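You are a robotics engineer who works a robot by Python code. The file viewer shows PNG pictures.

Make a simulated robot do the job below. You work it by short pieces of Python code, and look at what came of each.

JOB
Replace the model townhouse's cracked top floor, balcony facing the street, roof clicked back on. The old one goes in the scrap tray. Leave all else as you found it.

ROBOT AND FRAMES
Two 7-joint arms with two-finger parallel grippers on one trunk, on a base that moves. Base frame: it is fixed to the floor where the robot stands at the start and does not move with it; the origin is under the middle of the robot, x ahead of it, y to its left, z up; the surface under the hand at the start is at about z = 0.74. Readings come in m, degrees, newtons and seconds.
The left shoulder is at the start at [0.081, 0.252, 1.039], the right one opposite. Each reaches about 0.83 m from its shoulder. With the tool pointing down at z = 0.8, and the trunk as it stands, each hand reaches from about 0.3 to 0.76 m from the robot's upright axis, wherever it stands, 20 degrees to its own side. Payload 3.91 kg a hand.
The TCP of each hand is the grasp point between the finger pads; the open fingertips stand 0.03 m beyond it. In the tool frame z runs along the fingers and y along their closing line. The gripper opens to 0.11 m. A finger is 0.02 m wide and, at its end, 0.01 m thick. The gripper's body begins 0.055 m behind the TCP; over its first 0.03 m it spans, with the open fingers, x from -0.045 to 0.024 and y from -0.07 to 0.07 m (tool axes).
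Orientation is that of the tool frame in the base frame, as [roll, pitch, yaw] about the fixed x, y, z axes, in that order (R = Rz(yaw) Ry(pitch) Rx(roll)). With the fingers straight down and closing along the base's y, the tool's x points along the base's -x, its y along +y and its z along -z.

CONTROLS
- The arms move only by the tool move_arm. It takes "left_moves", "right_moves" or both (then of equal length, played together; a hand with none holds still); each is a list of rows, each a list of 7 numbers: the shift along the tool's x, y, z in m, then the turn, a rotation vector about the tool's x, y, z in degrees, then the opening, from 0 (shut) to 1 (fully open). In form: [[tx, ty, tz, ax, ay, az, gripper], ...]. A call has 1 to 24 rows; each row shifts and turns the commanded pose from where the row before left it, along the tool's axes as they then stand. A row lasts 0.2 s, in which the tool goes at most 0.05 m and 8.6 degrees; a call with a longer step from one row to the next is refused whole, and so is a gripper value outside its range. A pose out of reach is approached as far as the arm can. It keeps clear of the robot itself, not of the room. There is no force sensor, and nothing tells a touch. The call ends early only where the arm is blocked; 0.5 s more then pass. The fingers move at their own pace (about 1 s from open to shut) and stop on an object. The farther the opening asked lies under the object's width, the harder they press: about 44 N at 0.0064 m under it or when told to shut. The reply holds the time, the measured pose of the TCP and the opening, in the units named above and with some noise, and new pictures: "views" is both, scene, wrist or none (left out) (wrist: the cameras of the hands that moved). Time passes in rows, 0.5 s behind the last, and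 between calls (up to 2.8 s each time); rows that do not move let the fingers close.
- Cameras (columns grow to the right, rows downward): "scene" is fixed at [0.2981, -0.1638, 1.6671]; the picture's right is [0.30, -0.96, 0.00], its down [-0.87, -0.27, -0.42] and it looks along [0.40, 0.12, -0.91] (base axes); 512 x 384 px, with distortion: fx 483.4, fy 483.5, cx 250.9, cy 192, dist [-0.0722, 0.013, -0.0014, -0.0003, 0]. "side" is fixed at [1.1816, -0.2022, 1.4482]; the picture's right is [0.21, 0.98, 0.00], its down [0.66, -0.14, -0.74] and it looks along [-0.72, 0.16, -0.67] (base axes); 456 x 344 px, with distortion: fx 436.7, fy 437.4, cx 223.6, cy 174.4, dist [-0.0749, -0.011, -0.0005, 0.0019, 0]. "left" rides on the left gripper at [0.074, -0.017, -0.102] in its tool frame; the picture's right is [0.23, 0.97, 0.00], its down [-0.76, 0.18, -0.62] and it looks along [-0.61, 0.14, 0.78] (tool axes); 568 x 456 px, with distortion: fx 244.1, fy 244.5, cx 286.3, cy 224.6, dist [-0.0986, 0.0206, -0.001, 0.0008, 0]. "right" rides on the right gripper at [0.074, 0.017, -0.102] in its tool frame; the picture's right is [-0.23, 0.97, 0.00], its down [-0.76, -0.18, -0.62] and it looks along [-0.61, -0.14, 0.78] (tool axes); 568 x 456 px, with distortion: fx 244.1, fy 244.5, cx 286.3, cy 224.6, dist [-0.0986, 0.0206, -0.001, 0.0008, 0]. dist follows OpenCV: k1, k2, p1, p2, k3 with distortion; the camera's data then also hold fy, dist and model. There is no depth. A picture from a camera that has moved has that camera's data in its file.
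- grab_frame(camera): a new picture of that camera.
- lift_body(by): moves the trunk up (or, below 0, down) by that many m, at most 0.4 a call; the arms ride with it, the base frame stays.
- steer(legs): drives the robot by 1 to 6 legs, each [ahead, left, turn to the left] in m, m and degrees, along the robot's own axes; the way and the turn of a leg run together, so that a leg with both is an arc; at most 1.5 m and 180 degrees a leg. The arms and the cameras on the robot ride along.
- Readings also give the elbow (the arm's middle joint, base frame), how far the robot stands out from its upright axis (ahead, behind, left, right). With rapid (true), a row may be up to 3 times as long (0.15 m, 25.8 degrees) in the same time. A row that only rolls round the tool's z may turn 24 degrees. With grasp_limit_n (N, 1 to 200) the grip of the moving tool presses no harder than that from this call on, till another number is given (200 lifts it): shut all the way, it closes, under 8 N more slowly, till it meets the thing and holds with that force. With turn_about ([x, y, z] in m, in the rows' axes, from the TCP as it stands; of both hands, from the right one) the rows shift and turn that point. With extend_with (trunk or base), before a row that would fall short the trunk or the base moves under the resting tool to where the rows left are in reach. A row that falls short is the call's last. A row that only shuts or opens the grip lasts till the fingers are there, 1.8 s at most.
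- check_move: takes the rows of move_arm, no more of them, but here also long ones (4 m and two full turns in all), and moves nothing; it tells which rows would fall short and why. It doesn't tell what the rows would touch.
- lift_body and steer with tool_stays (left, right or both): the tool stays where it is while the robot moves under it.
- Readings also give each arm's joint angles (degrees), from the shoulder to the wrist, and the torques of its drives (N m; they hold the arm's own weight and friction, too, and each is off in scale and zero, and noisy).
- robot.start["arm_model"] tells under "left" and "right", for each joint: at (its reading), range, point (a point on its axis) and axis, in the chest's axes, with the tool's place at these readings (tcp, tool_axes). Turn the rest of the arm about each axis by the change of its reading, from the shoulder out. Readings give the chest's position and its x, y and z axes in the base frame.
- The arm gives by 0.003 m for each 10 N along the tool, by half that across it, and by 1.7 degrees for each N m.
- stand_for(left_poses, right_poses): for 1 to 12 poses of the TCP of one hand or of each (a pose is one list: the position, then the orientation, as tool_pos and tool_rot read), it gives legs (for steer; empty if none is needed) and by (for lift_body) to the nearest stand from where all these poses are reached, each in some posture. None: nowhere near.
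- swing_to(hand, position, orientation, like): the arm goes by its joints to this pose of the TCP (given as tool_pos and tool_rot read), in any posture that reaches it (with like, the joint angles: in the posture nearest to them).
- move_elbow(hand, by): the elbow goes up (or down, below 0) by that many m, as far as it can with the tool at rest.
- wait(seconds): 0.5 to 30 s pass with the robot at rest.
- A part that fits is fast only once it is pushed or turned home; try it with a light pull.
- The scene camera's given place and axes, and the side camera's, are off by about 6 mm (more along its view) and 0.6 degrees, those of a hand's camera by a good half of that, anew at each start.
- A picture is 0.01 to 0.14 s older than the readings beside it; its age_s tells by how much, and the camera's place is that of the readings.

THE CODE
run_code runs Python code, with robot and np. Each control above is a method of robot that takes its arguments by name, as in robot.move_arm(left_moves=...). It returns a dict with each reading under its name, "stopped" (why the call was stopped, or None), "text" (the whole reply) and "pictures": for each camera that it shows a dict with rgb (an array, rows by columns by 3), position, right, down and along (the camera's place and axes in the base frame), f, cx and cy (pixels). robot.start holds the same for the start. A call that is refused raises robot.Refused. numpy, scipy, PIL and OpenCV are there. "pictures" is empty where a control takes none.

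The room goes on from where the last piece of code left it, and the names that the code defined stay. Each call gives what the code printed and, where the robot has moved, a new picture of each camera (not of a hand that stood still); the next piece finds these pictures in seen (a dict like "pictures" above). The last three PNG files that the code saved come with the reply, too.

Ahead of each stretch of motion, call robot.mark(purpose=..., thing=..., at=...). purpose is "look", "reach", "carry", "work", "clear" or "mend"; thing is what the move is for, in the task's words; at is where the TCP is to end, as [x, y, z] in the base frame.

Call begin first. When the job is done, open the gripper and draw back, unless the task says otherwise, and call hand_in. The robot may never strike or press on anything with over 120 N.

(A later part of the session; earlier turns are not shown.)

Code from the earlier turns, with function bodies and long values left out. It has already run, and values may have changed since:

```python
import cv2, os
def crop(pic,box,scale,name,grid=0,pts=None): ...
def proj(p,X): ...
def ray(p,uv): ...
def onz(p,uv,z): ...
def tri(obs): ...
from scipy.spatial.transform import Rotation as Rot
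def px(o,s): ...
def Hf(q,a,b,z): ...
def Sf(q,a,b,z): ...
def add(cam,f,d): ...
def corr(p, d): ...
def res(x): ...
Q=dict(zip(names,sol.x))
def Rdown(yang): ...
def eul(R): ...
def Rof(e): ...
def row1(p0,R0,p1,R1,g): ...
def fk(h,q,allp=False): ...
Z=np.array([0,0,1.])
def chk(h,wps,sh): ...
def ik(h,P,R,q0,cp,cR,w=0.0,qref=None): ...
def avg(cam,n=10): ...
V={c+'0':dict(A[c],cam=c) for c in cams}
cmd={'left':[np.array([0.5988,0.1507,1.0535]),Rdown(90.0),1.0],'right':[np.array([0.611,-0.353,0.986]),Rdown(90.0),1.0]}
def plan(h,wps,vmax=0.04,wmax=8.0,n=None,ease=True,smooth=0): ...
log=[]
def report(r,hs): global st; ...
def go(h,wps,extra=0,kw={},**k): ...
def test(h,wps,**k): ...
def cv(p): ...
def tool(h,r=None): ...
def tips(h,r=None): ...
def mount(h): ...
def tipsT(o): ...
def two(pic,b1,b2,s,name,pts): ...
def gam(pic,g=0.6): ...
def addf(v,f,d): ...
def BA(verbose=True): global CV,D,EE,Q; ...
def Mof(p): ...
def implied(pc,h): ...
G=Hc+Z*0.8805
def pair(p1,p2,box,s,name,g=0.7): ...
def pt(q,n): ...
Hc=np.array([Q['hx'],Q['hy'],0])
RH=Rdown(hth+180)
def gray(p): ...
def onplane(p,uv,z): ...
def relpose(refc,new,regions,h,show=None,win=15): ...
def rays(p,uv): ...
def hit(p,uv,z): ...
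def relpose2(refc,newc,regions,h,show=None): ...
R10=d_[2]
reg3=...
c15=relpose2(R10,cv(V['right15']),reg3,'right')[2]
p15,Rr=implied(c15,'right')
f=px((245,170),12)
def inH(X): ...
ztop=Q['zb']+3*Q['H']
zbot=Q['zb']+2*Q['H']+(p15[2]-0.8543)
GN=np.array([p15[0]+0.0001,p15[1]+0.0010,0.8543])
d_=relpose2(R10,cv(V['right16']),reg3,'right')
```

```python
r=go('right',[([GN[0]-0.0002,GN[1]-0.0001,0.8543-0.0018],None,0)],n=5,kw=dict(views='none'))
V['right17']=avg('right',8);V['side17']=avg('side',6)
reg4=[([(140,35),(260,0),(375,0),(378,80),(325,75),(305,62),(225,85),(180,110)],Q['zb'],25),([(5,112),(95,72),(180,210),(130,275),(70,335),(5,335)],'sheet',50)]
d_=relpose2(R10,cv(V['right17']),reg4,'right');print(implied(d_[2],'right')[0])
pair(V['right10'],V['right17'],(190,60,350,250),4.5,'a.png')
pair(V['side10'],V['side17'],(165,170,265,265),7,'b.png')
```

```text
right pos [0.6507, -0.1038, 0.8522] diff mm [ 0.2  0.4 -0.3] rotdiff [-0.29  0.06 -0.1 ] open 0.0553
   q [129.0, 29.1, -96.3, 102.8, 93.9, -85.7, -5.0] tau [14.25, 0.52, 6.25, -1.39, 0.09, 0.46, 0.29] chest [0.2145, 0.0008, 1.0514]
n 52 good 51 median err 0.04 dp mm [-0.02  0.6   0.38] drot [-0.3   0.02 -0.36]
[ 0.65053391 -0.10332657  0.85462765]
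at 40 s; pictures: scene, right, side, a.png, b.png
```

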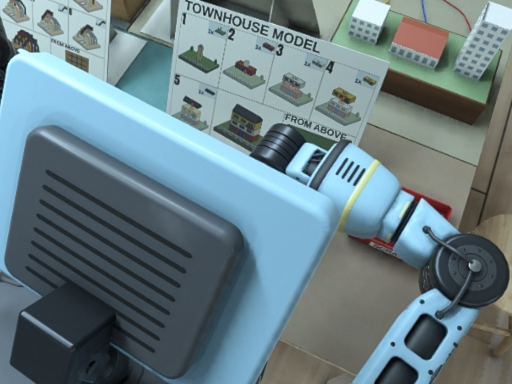

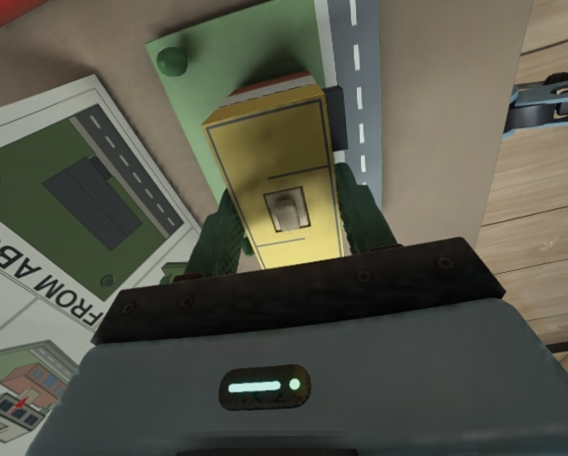

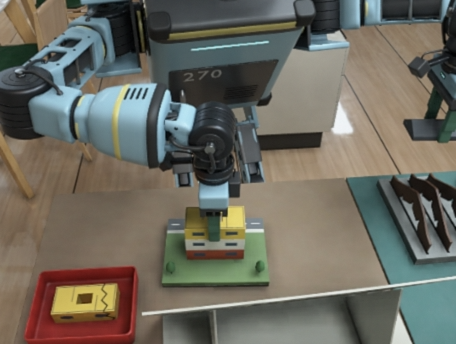

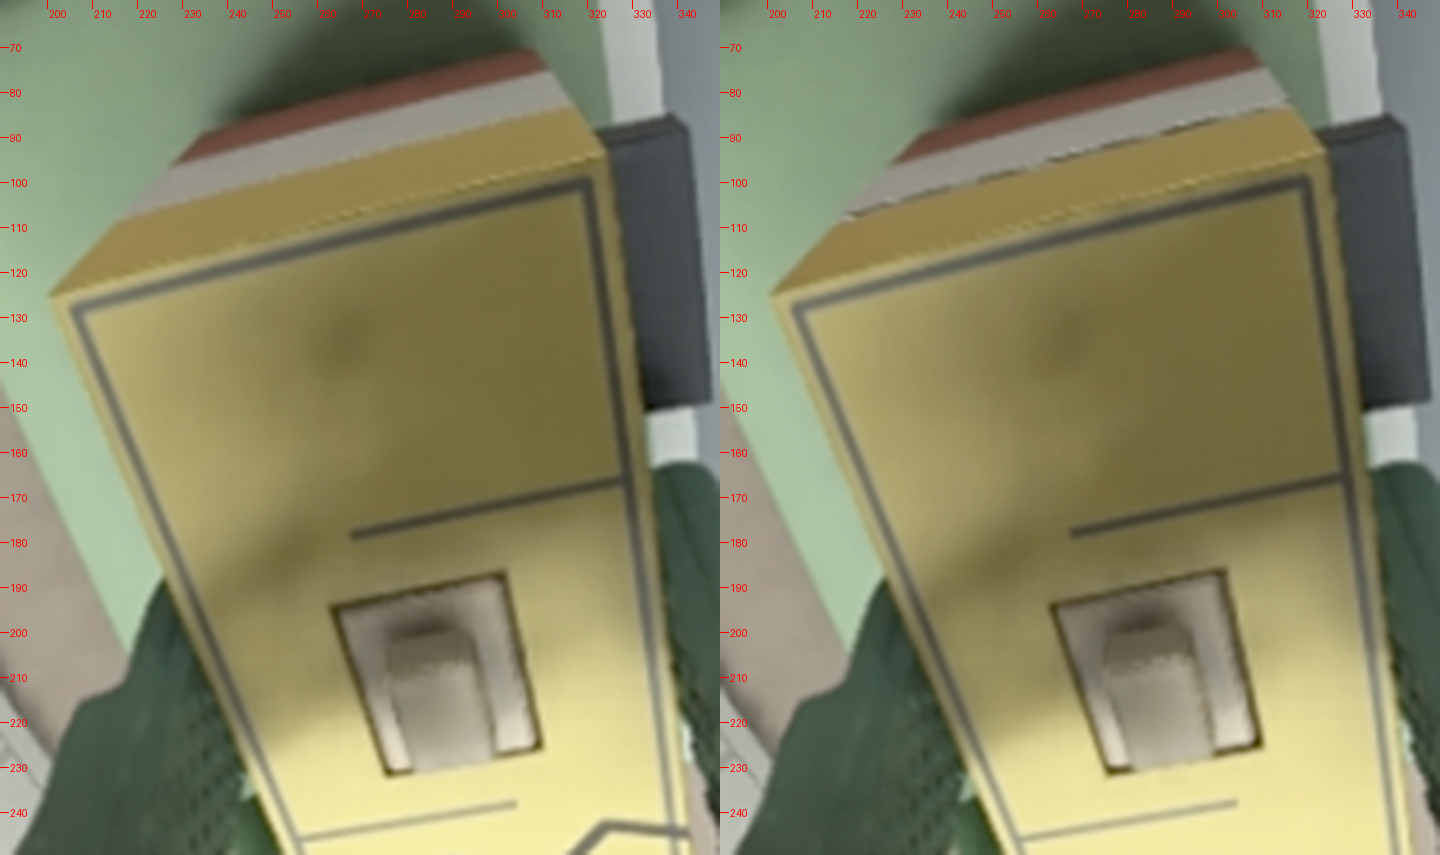

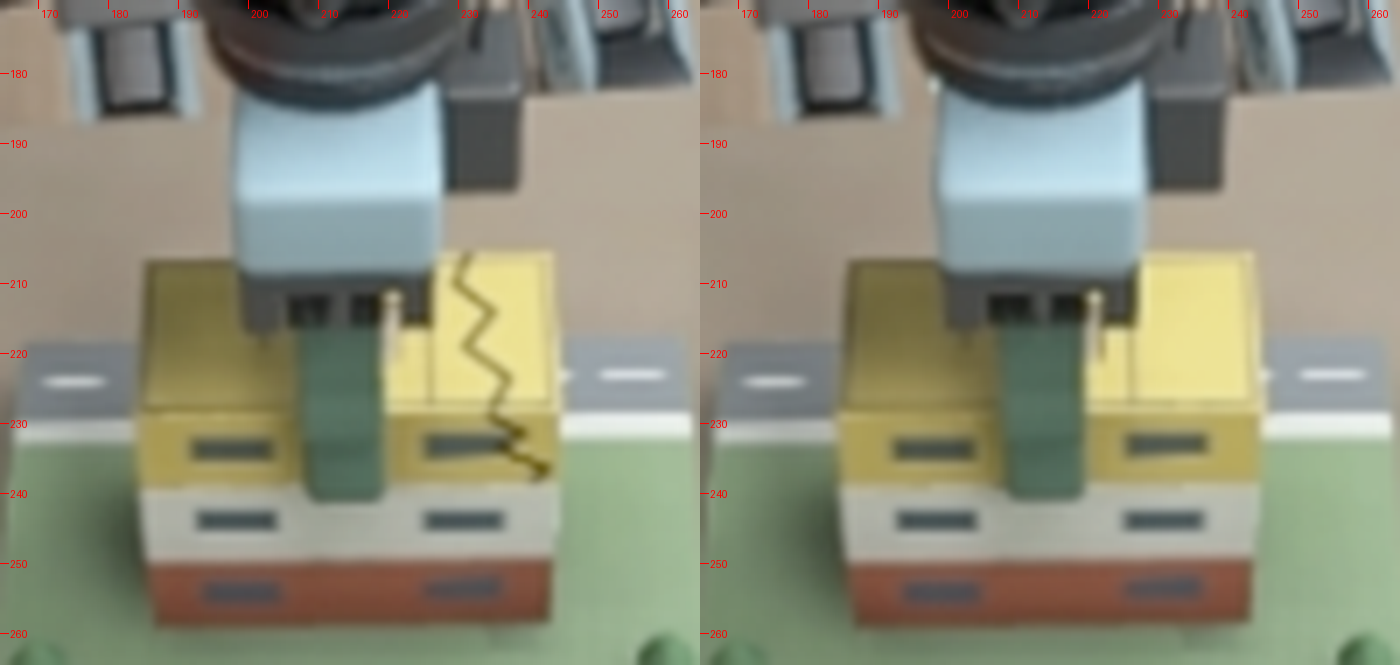

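```python
RP=np.array([0.6113,-0.3535,0.9858])
robot.mark(purpose="clear",thing="new top floor",at=[float(GN[0]),float(GN[1]),0.92])
cmd['right'][2]=0.7
rows,end=plan('right',[([GN[0],GN[1],0.92],None,0.72)],n=2,ease=False)
r=robot.move_arm(right_moves=[[0,0,0,0,0,0,0.7]]+rows,views='none');cmd['right']=end;report(r,['right'])
V['right18']=avg('right',6)
wl=[(G+[-0.004,0.10,0.075],None,0),(G+[0,0.02,0.045],None,0),(G+Z*0.03,None,0)]
rl,el_=plan('left',wl,smooth=1);n=len(rl)
rr,er_=plan('right',[([0.635,-0.20,0.965],Rdown(140),0.85),(RP,Rdown(90),1.0)],n=n,smooth=1)
print(n,robot.check_move(left_moves=rl,right_moves=rr)['text'])
crop(gam(V['right18'],.8),(200,50,370,250),5,'a.png',grid=10)
```

```text
right pos [0.6511, -0.1027, 0.9187] diff mm [ 0.4  1.4 -1.3] rotdiff [-0.14 -0.18 -0.1 ] open 0.0793
   q [133.9, 28.9, -91.2, 101.7, 99.4, -91.9, -5.5] tau [17.36, 0.35, 8.35, -2.15, 0.25, -0.02, 0.35] chest [0.2149, 0.0006, 1.0513]
14 every row is in reach
at 42 s; pictures: scene, right, side, a.png
```

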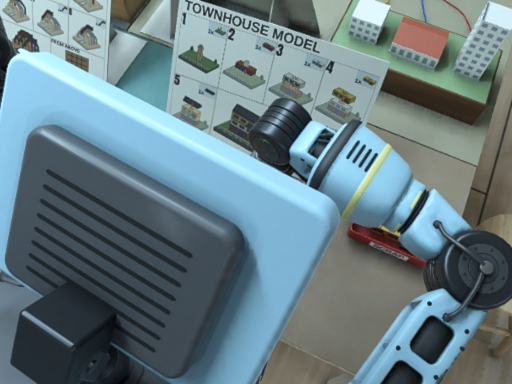

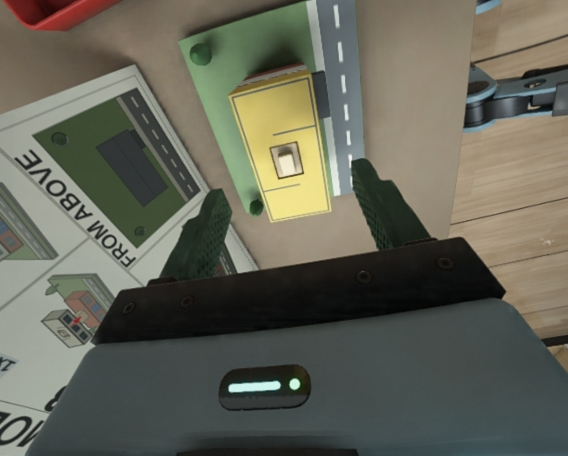

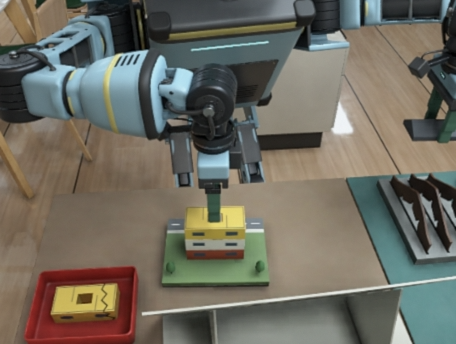

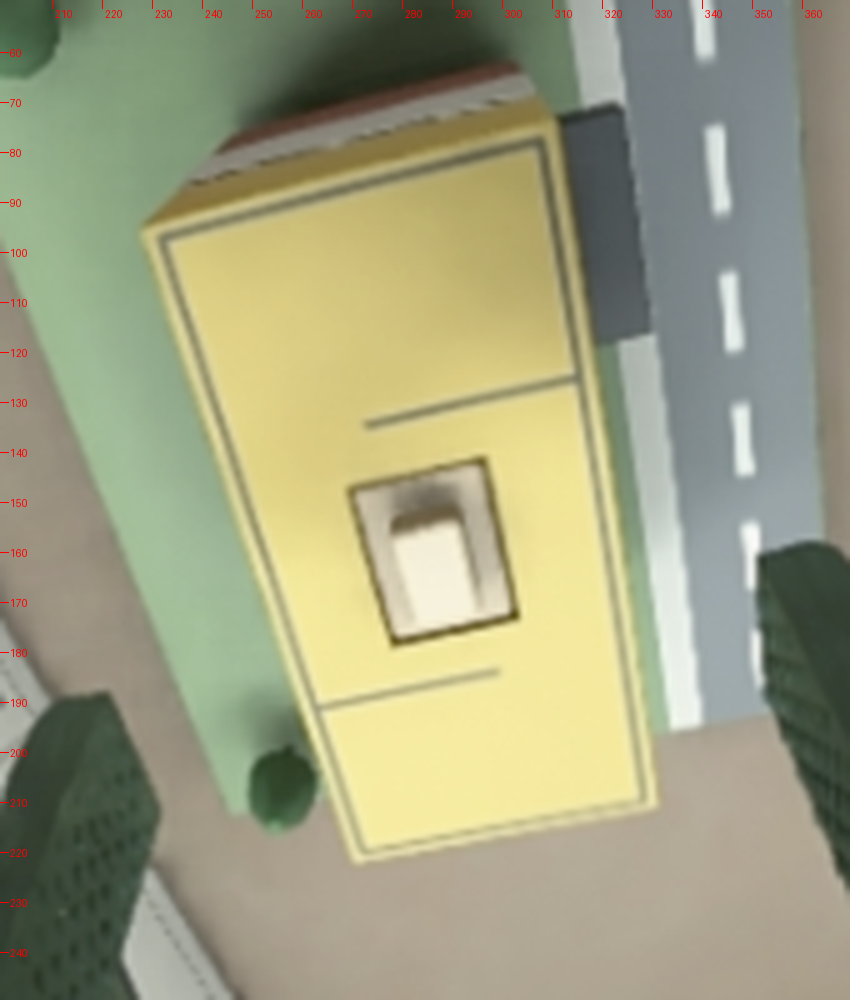

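```python
wl=[(G+[-0.004,0.10,0.075],None,0),(G+[0,0.005,0.05],None,0),(G+Z*0.02,None,0)]
rl,el_=plan('left',wl,smooth=1);n=len(rl)
rr,er_=plan('right',[([0.635,-0.20,0.965],Rdown(140),0.85),(RP,Rdown(90),1.0)],n=n,smooth=1)
robot.mark(purpose="carry",thing="roof",at=[float(v) for v in G])
r=robot.move_arm(left_moves=rl,right_moves=rr,views='none');cmd['left']=el_;cmd['right']=er_;report(r,['left','right'])
V['left19']=avg('left');V['right19']=avg('right',6);V['side19']=avg('side',6)
pair(V['left5'],V['left19'],(0,0,440,300),1.7,'a.png')
pair(V['side5'],V['side19'],(165,170,265,265),7,'b.png')
```

```text
left pos [0.6509, -0.1043, 0.8993] diff mm [ 0.9 -1.3 -1.2] rotdiff [ 0.2  -0.04  0.04] open 0.055
   q [134.6, -6.0, -96.6, 72.0, -77.0, 86.4, -24.8] tau [18.44, 2.28, 8.45, 0.2, -0.03, 0.0, -0.14] chest [0.2129, -0.0004, 1.0535]
right pos [0.6113, -0.3532, 0.9849] diff mm [ 0.   0.3 -0.9] rotdiff [-0.  -0.2 -0. ] open 0.1095
   q [145.5, 66.4, -93.7, 110.5, 104.1, -102.2, 45.3] tau [13.01, -3.8, 7.64, -2.54, 0.22, -0.13, 0.33] chest [0.2129, -0.0004, 1.0535]
at 45 s; pictures: scene, right, left, side, a.png, b.png
```

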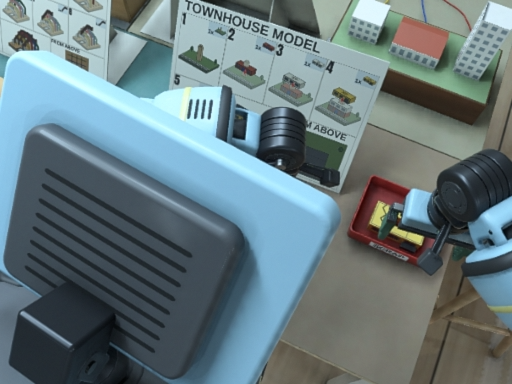

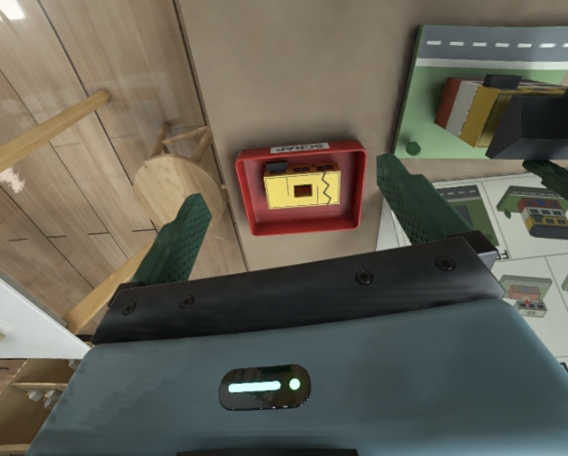

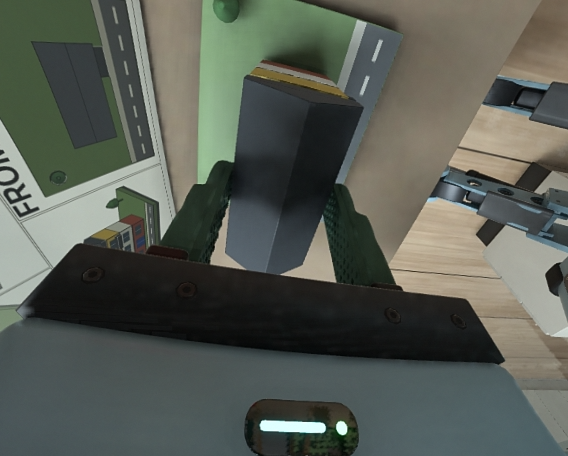

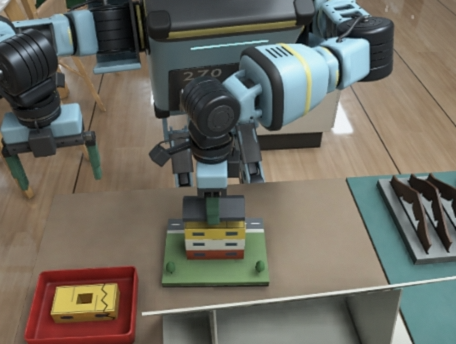

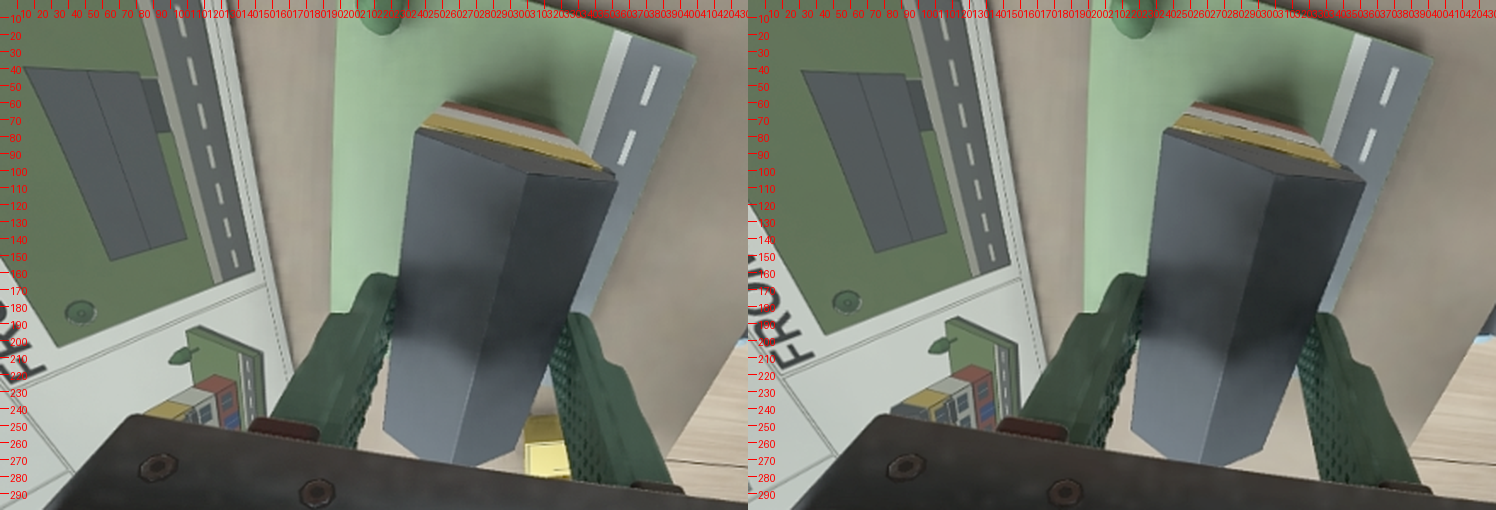

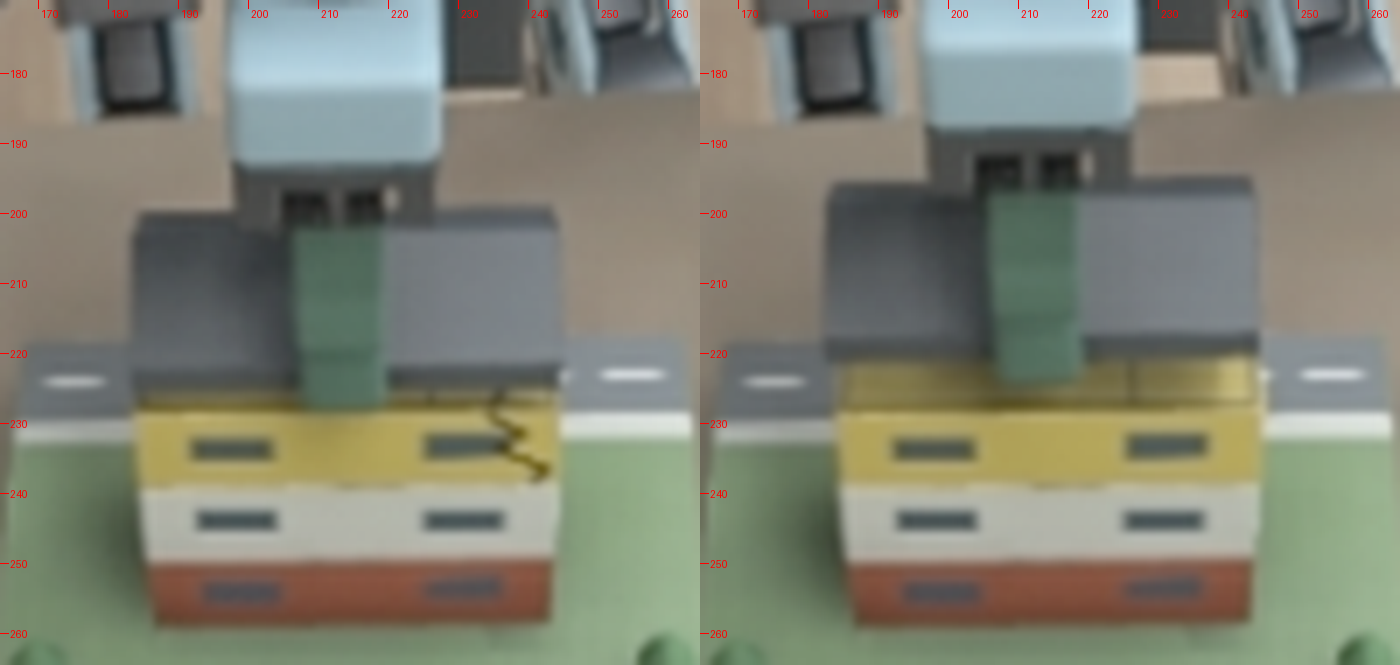

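```python
regL=[([(200,2),(330,2),(415,30),(385,95),(365,92),(335,72),(262,54),(238,72),(225,150),(198,150)],Q['zb'],30),([(5,5),(130,5),(165,200),(145,240),(75,238),(40,270),(5,270)],'sheet',50)]
L4=relpose2(CV['left3'],cv(V['left4']),regL,'left')[2];pL4,RL4=implied(L4,'left');print('seated',pL4,G)
d_=relpose2(L4,cv(V['left5']),regL,'left')
d_=relpose2(L4,cv(V['left19']),regL,'left','a.png');p19,R19=implied(d_[2],'left');print(p19)
d_=relpose2(L4,cv(V['left19']),regL[:1],'left')
# roof in the hand, then and now
g0,g1=gray(V['left4']),gray(V['left19'])
f=np.array([[[246,76]],[[311,101]],[[363,106]],[[226,252]],[[301,264]]],np.float32)
print(np.round(cv2.calcOpticalFlowPyrLK(g0,g1,f,None,winSize=(9,9),maxLevel=0)[0]-f,2)[:,0])
def overlay(a,b,box,s,name):
    ga,gb=[cv2.cvtColor(gam(x,.7)['rgb'],cv2.COLOR_RGB2GRAY) for x in(a,b)];crop(np.dstack([ga,gb,gb]),box,s,name,grid=10)
overlay(V['left4'],V['left19'],(200,50,390,290),4.5,'b.png')
```

```text
n 42 good 40 median err 0.06 dp mm [-1.12 -0.53 -0.46] drot [ 0.03 -0.01 -0.29]
seated [ 0.64988291 -0.10325447  0.88028019] [ 0.65001521 -0.10302722  0.8805    ]
n 43 good 42 median err 0.07 dp mm [-0.32 -0.03  7.13] drot [ 0.01 -0.    0.  ]
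n 55 good 43 median err 0.09 dp mm [-0.75 -0.88 18.75] drot [ 0.02 -0.01 -0.02]
[ 0.6491328  -0.10413311  0.89903327]
n 7 good 7 median err 0.07 dp mm [-0.83 -1.12 19.08] drot [ 0.1  -0.09 -0.08]
[[-0.06  0.19]
 [ 5.72  1.13]
 [-2.3   2.67]
 [ 0.02  0.1 ]
 [ 0.    0.  ]]
at 45 s; pictures: a.png, b.png
```

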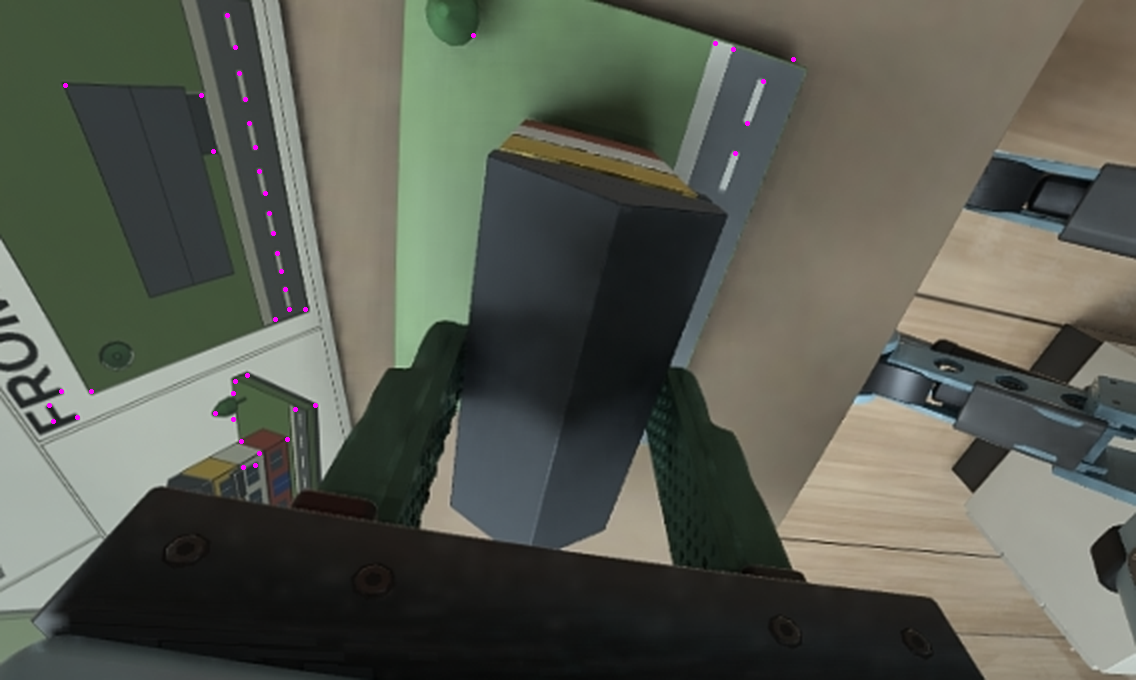

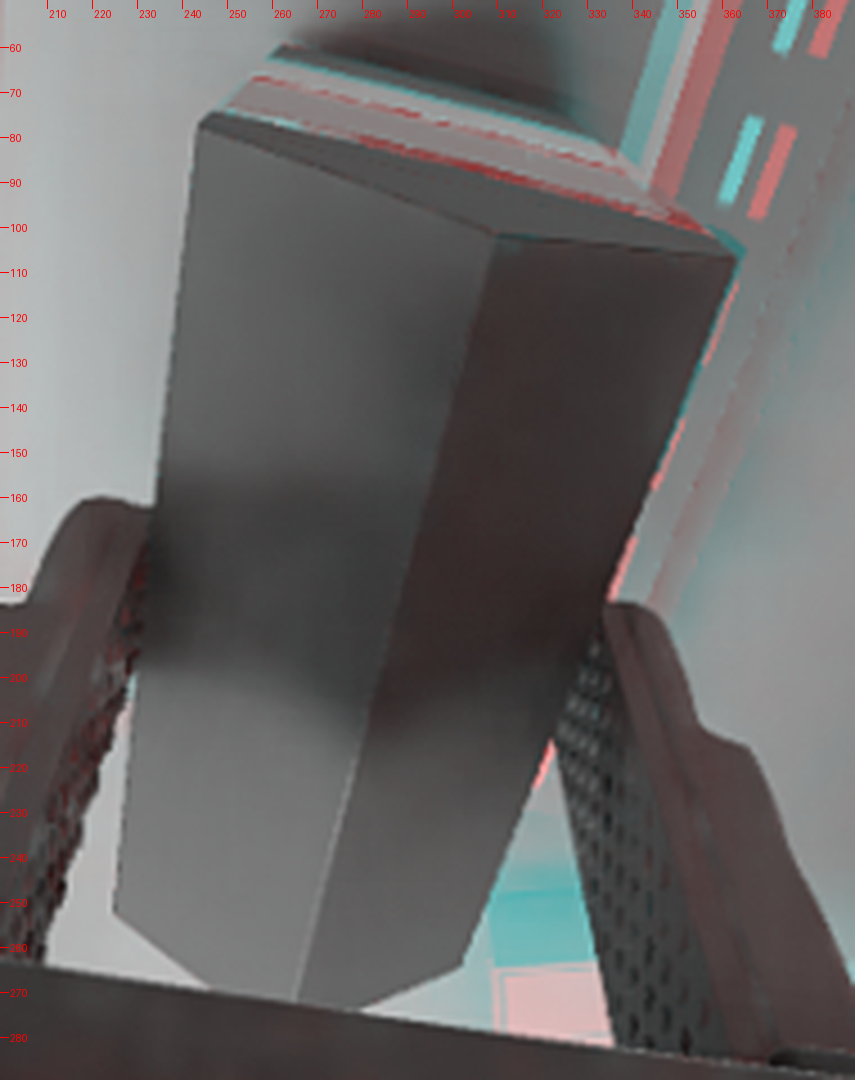

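```python
cmd['left'][0]=p19.copy()
r=go('left',[([pL4[0]-0.0001,pL4[1],pL4[2]+0.0105],None,0)],n=2,ease=False,kw=dict(views='none'))
V['left20']=avg('left',8)
d_=relpose2(L4,cv(V['left20']),regL,'left');p20,R20=implied(d_[2],'left');print(p20)
```

```text
left pos [0.6517, -0.104, 0.8916] diff mm [ 1.9 -0.7  0.8] rotdiff [0.12 0.08 0.04] open 0.055
   q [134.0, -5.7, -97.0, 72.4, -77.5, 85.8, -24.7] tau [18.44, 1.45, 7.75, -0.48, -0.13, -0.02, -0.24] chest [0.213, -0.0002, 1.0535]
n 49 good 44 median err 0.08 dp mm [ 0.14  1.27 12.41] drot [-0.02  0.05  0.03]
[ 0.65002411 -0.10198305  0.89268602]
at 46 s; pictures: scene, left, side
```

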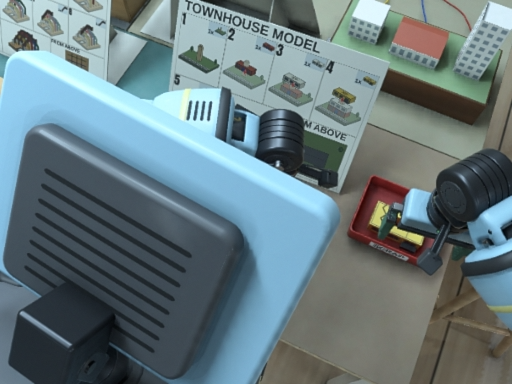

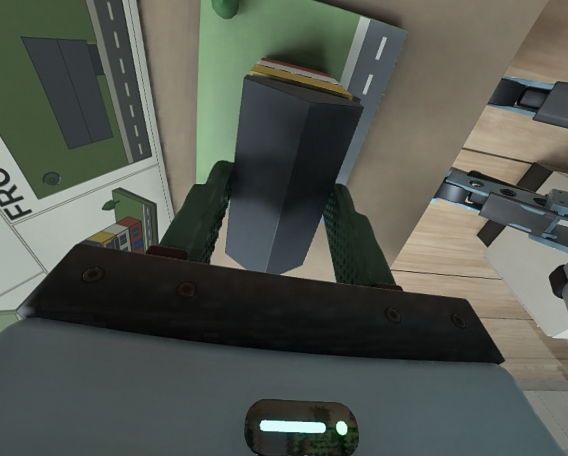

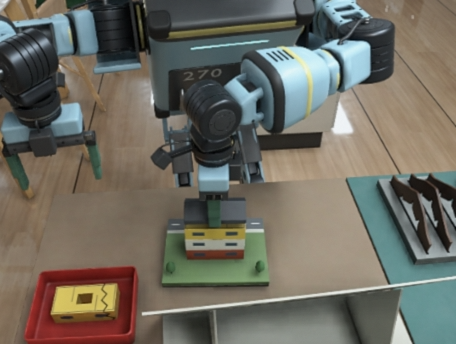

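```python
robot.mark(purpose="work",thing="roof",at=[float(v) for v in G])
c0=cmd['left'][0].copy()
r=go('left',[(c0+[-0.0001,-0.0004,-0.001],None,0),(c0+[-0.0001,-0.0004,-0.0065],None,0)],n=3,ease=False,vmax=0.002,kw=dict(views='none'))
V['left21']=avg('left',8)
d_=relpose2(L4,cv(V['left21']),regL,'left');p21,R21=implied(d_[2],'left');print(p21)
overlay(V['left4'],V['left21'],(200,50,390,290),4,'b.png')
```

```text
left pos [0.6501, -0.1041, 0.8868] diff mm [ 0.4 -0.4  2.5] rotdiff [ 0.1  -0.02  0.04] open 0.055
   q [133.4, -5.8, -97.4, 72.5, -77.9, 85.2, -24.5] tau [17.82, 1.82, 7.6, 0.38, 0.01, 0.04, -0.28] chest [0.213, -0.0003, 1.0535]
n 41 good 40 median err 0.1 dp mm [-0.42  0.16  5.26] drot [-0.01  0.01 -0.  ]
[ 0.64945974 -0.10309858  0.88554019]
at 47 s; pictures: scene, left, side, b.png
```

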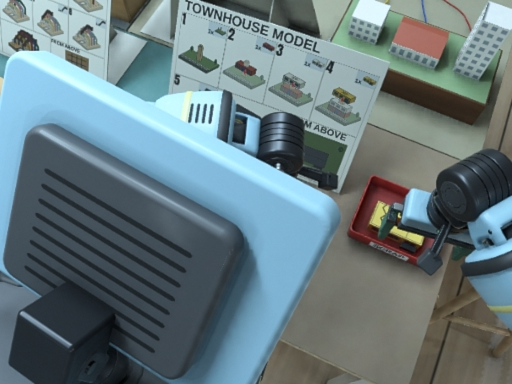

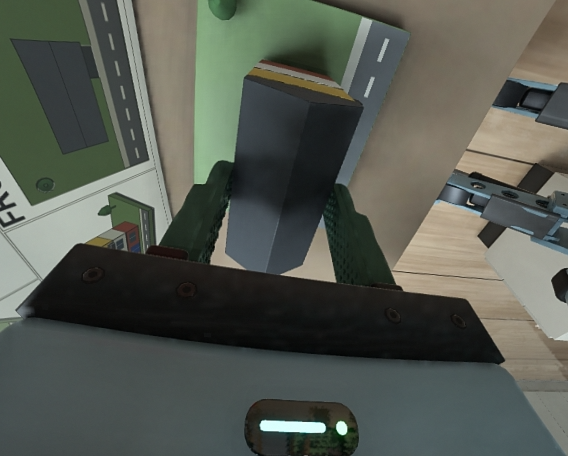

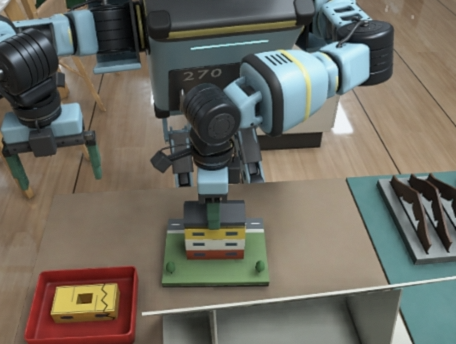

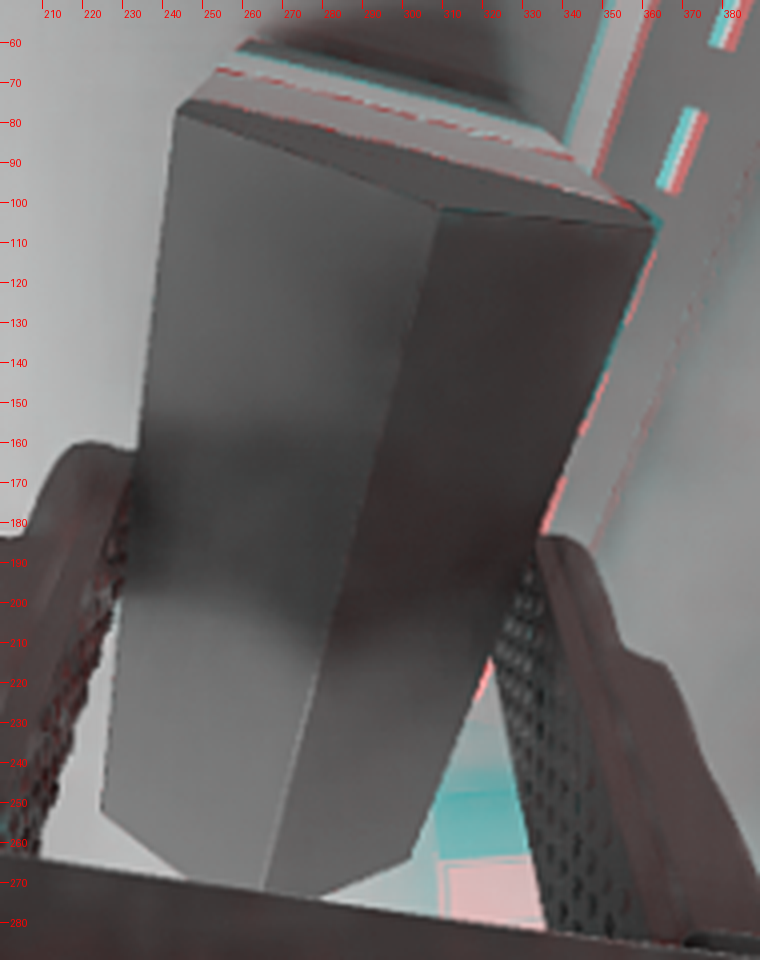

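```python
def force(h,r,base):
    cR=np.array(r['chest axes']).T
    p,R_,pts,ax=fk(h,r[h+'_joint angles'],True)
    J=(cR@np.cross(ax,p-pts).T)
    return np.round(-np.linalg.lstsq(J.T,np.array(r[h+'_joint torques'])-base,rcond=None)[0],1)
tau0=np.mean([l['left_joint torques'] for l in log if abs(l['left_tool_pos'][1]+0.104)<0.005 and l['left_tool_pos'][2]<0.9],0);print(tau0)
c1=cmd['left'][0].copy()
r=go('left',[(c1+[0.0001,0,-0.0053-0.006],None,0)],n=5,ease=False,extra=1,kw=dict(views='none'))
print('force on the hand',force('left',r,tau0))
V['left22']=avg('left',8);V['side22']=avg('side',6);V['right22']=avg('right',6)
d_=relpose2(L4,cv(V['left22']),regL,'left')
overlay(V['left4'],V['left22'],(200,50,390,290),4,'a.png')
pair(V['side4'],V['side22'],(165,180,265,270),7,'b.png')
pair(V['right4'],V['right22'],(420,55,568,175),4.8,'c.png')
```

```text
[ 1.82983333e+01  1.63000000e+00  7.86166667e+00 -2.58333333e-01
 -1.50000000e-02  3.33333333e-02 -2.30000000e-01]
left pos [0.651, -0.1039, 0.8802] diff mm [ 1.2 -0.2  7.2] rotdiff [ 0.1  -0.02  0.04] open 0.055
   q [132.9, -5.9, -97.7, 72.3, -78.3, 84.8, -24.6] tau [12.77, 0.27, 4.12, 1.24, 0.12, 0.18, -0.21] chest [0.2129, 0.0005, 1.054]
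force on the hand [ 1.9 -0.2 12.5]
n 41 good 41 median err 0.02 dp mm [-0.01 -0.03  0.03] drot [-0.03 -0.02  0.03]
at 48 s; pictures: scene, left, side, a.png, b.png, c.png
```

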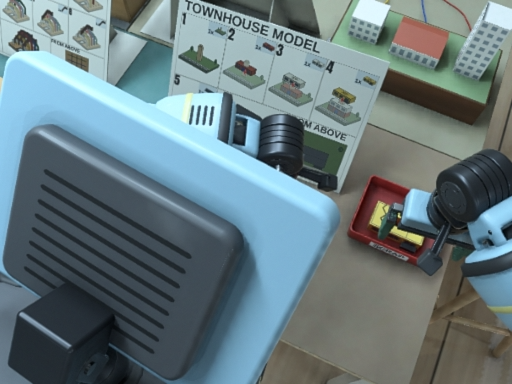

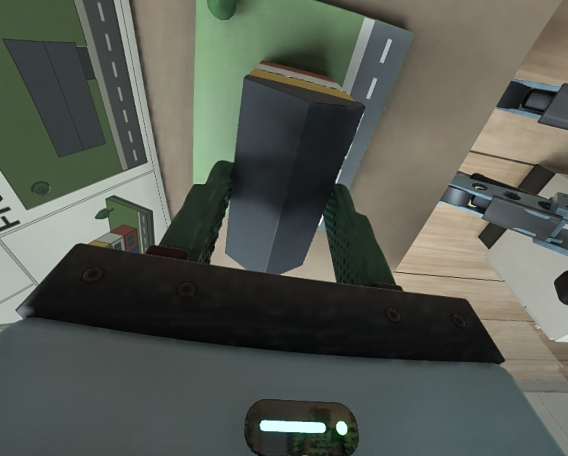

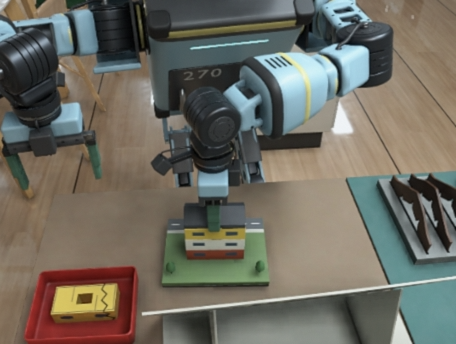

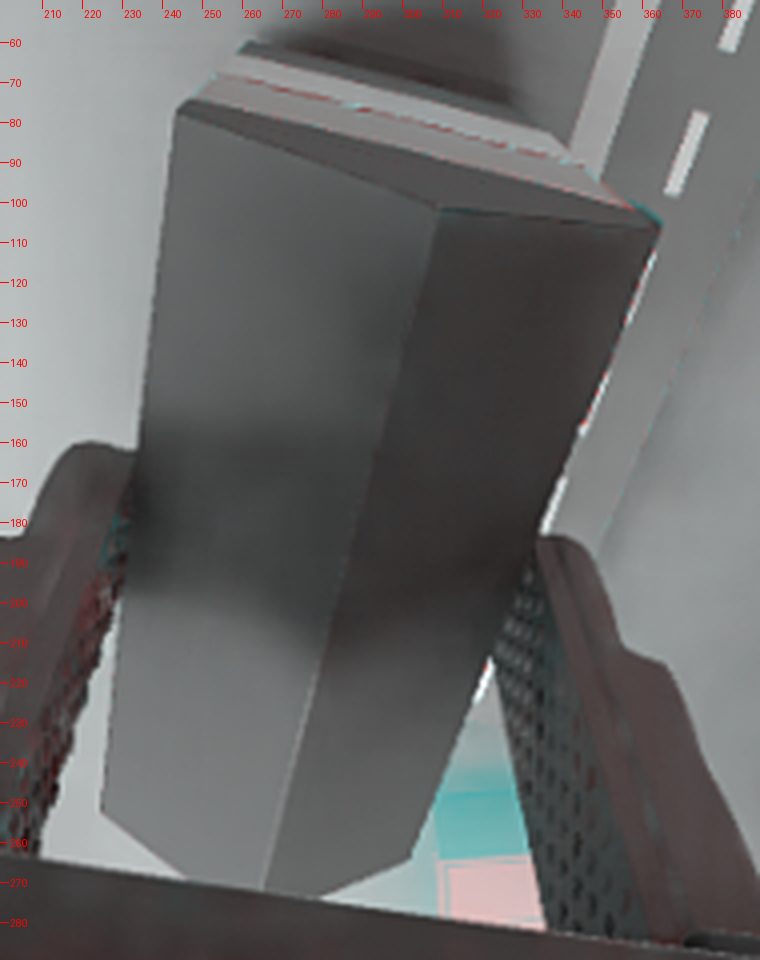

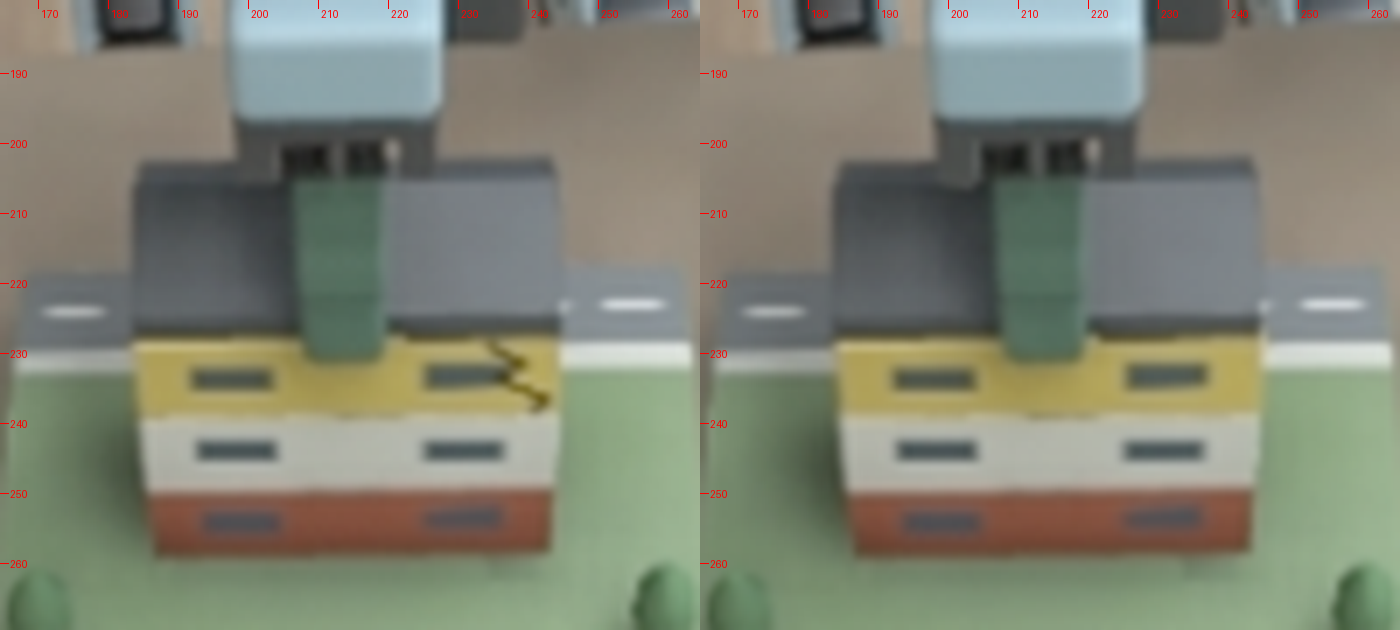

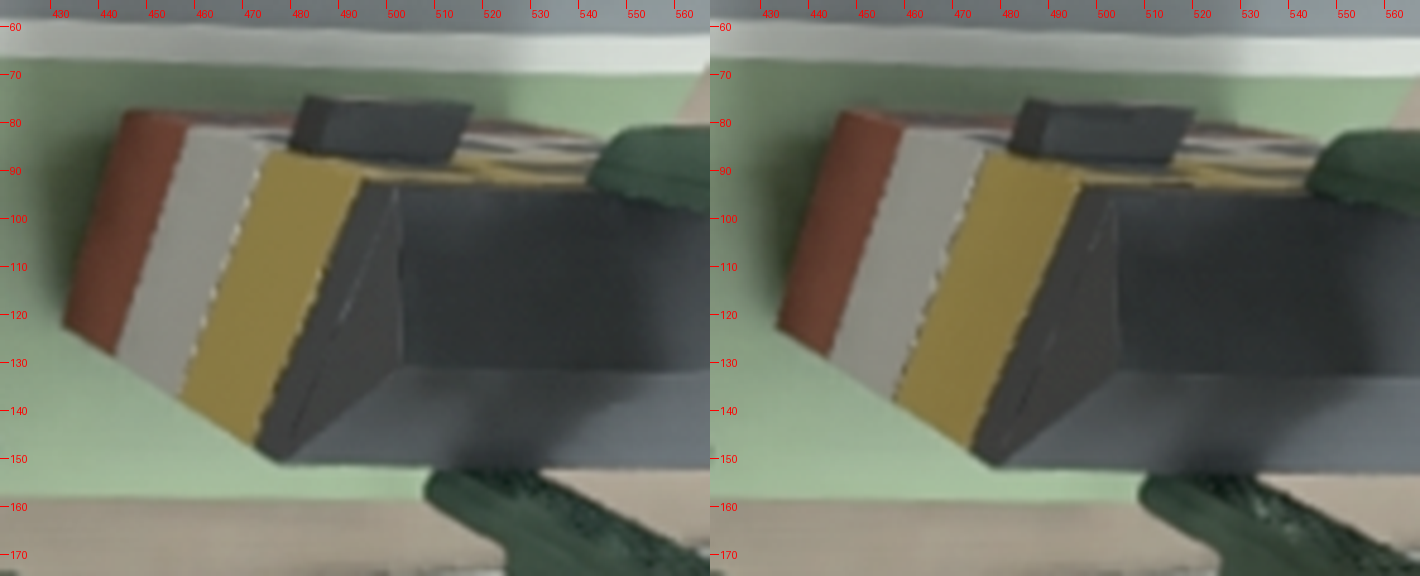

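```python
c2=cmd['left'][0].copy();print(c2)
r=go('left',[([c2[0],c2[1],0.8804],None,0)],n=4,ease=False,extra=1,kw=dict(views='none'))
print('force on the hand',force('left',r,tau0))
V['left23']=avg('left',8);V['side23']=avg('side',6);V['right23']=avg('right',6)
d_=relpose2(L4,cv(V['left23']),regL,'left')
d_=relpose2(L4,cv(V['left23']),regL[:1],'left')
overlay(V['right22'],V['right23'],(400,15,568,175),5,'c.png')
```

```text
[ 0.64978291 -0.10365447  0.87298019]
left pos [0.651, -0.1039, 0.8802] diff mm [ 1.2 -0.2 -0.2] rotdiff [ 0.1  -0.02  0.04] open 0.055
   q [133.0, -5.8, -97.6, 72.6, -78.3, 84.8, -24.4] tau [18.22, 2.35, 7.66, -0.49, 0.04, 0.6, -0.24] chest [0.2146, -0.0012, 1.0537]
force on the hand [ 0.3 -2.1 -0.3]
n 41 good 41 median err 0.03 dp mm [-0.02 -0.02  0.03] drot [-0.03 -0.01  0.02]
n 7 good 7 median err 0.04 dp mm [ 0.16  0.08 -0.22] drot [-0.09  0.08  0.  ]
at 49 s; pictures: scene, side, c.png
```

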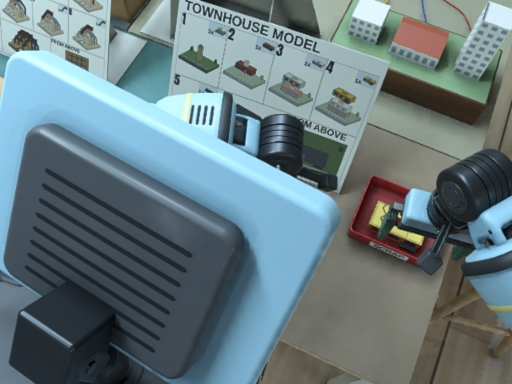

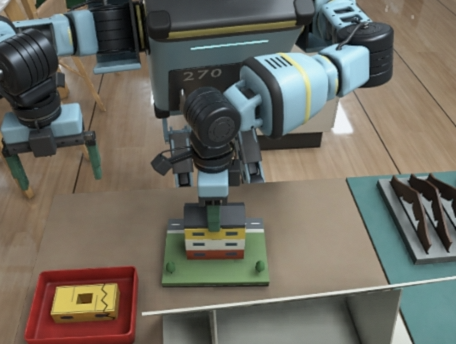

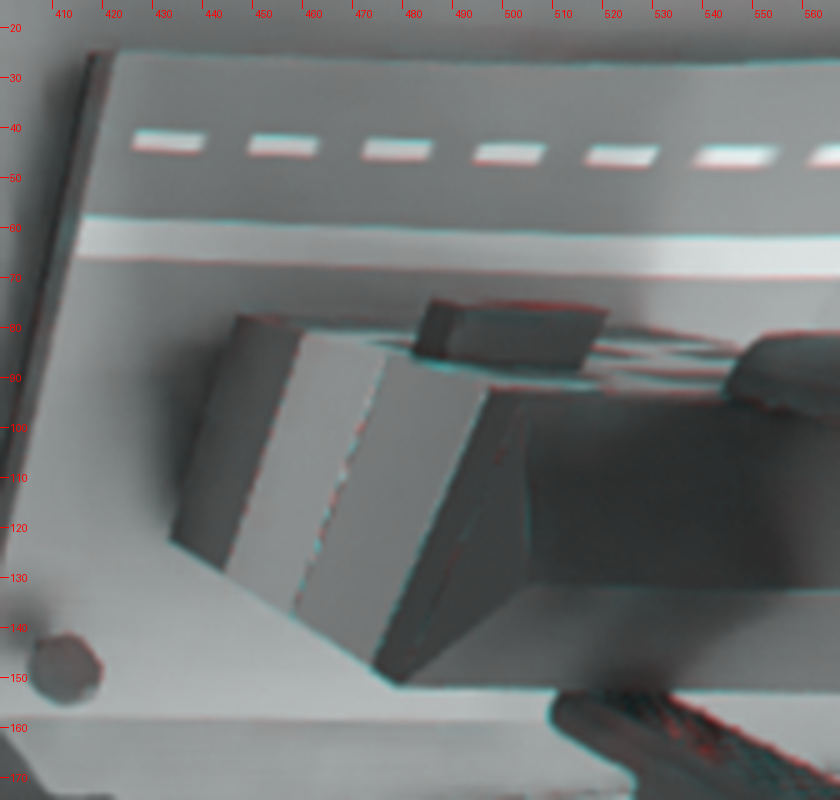

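```python
r=go('left',[([c2[0],c2[1],0.8819],None,0)],n=2,ease=False,extra=1,kw=dict(views='none'))
print('force on the hand',force('left',r,tau0))
V['left24']=avg('left',8);V['side24']=avg('side',6)
d_=relpose2(L4,cv(V['left24']),regL,'left')
d_=relpose2(L4,cv(V['left24']),regL[:1],'left')
overlay(V['left22'],V['left24'],(150,0,420,290),3.5,'a.png')
overlay(V['side22'],V['side24'],(155,180,275,295),7,'b.png')
```

```text
left pos [0.651, -0.1039, 0.8802] diff mm [ 1.2 -0.2 -1.7] rotdiff [ 0.1  -0.02  0.04] open 0.055
   q [133.0, -5.8, -97.6, 72.6, -78.3, 84.8, -24.4] tau [20.66, 2.18, 9.02, -0.35, 0.18, 0.68, -0.23] chest [0.2148, -0.0012, 1.0537]
force on the hand [ 1.7 -2.5 -5.9]
n 41 good 41 median err 0.03 dp mm [-0.01 -0.03  0.01] drot [-0.02 -0.    0.02]
n 7 good 7 median err 0.04 dp mm [-0.27 -0.   -0.01] drot [-0.04 -0.1   0.02]
at 50 s; pictures: scene, side, a.png, b.png
```

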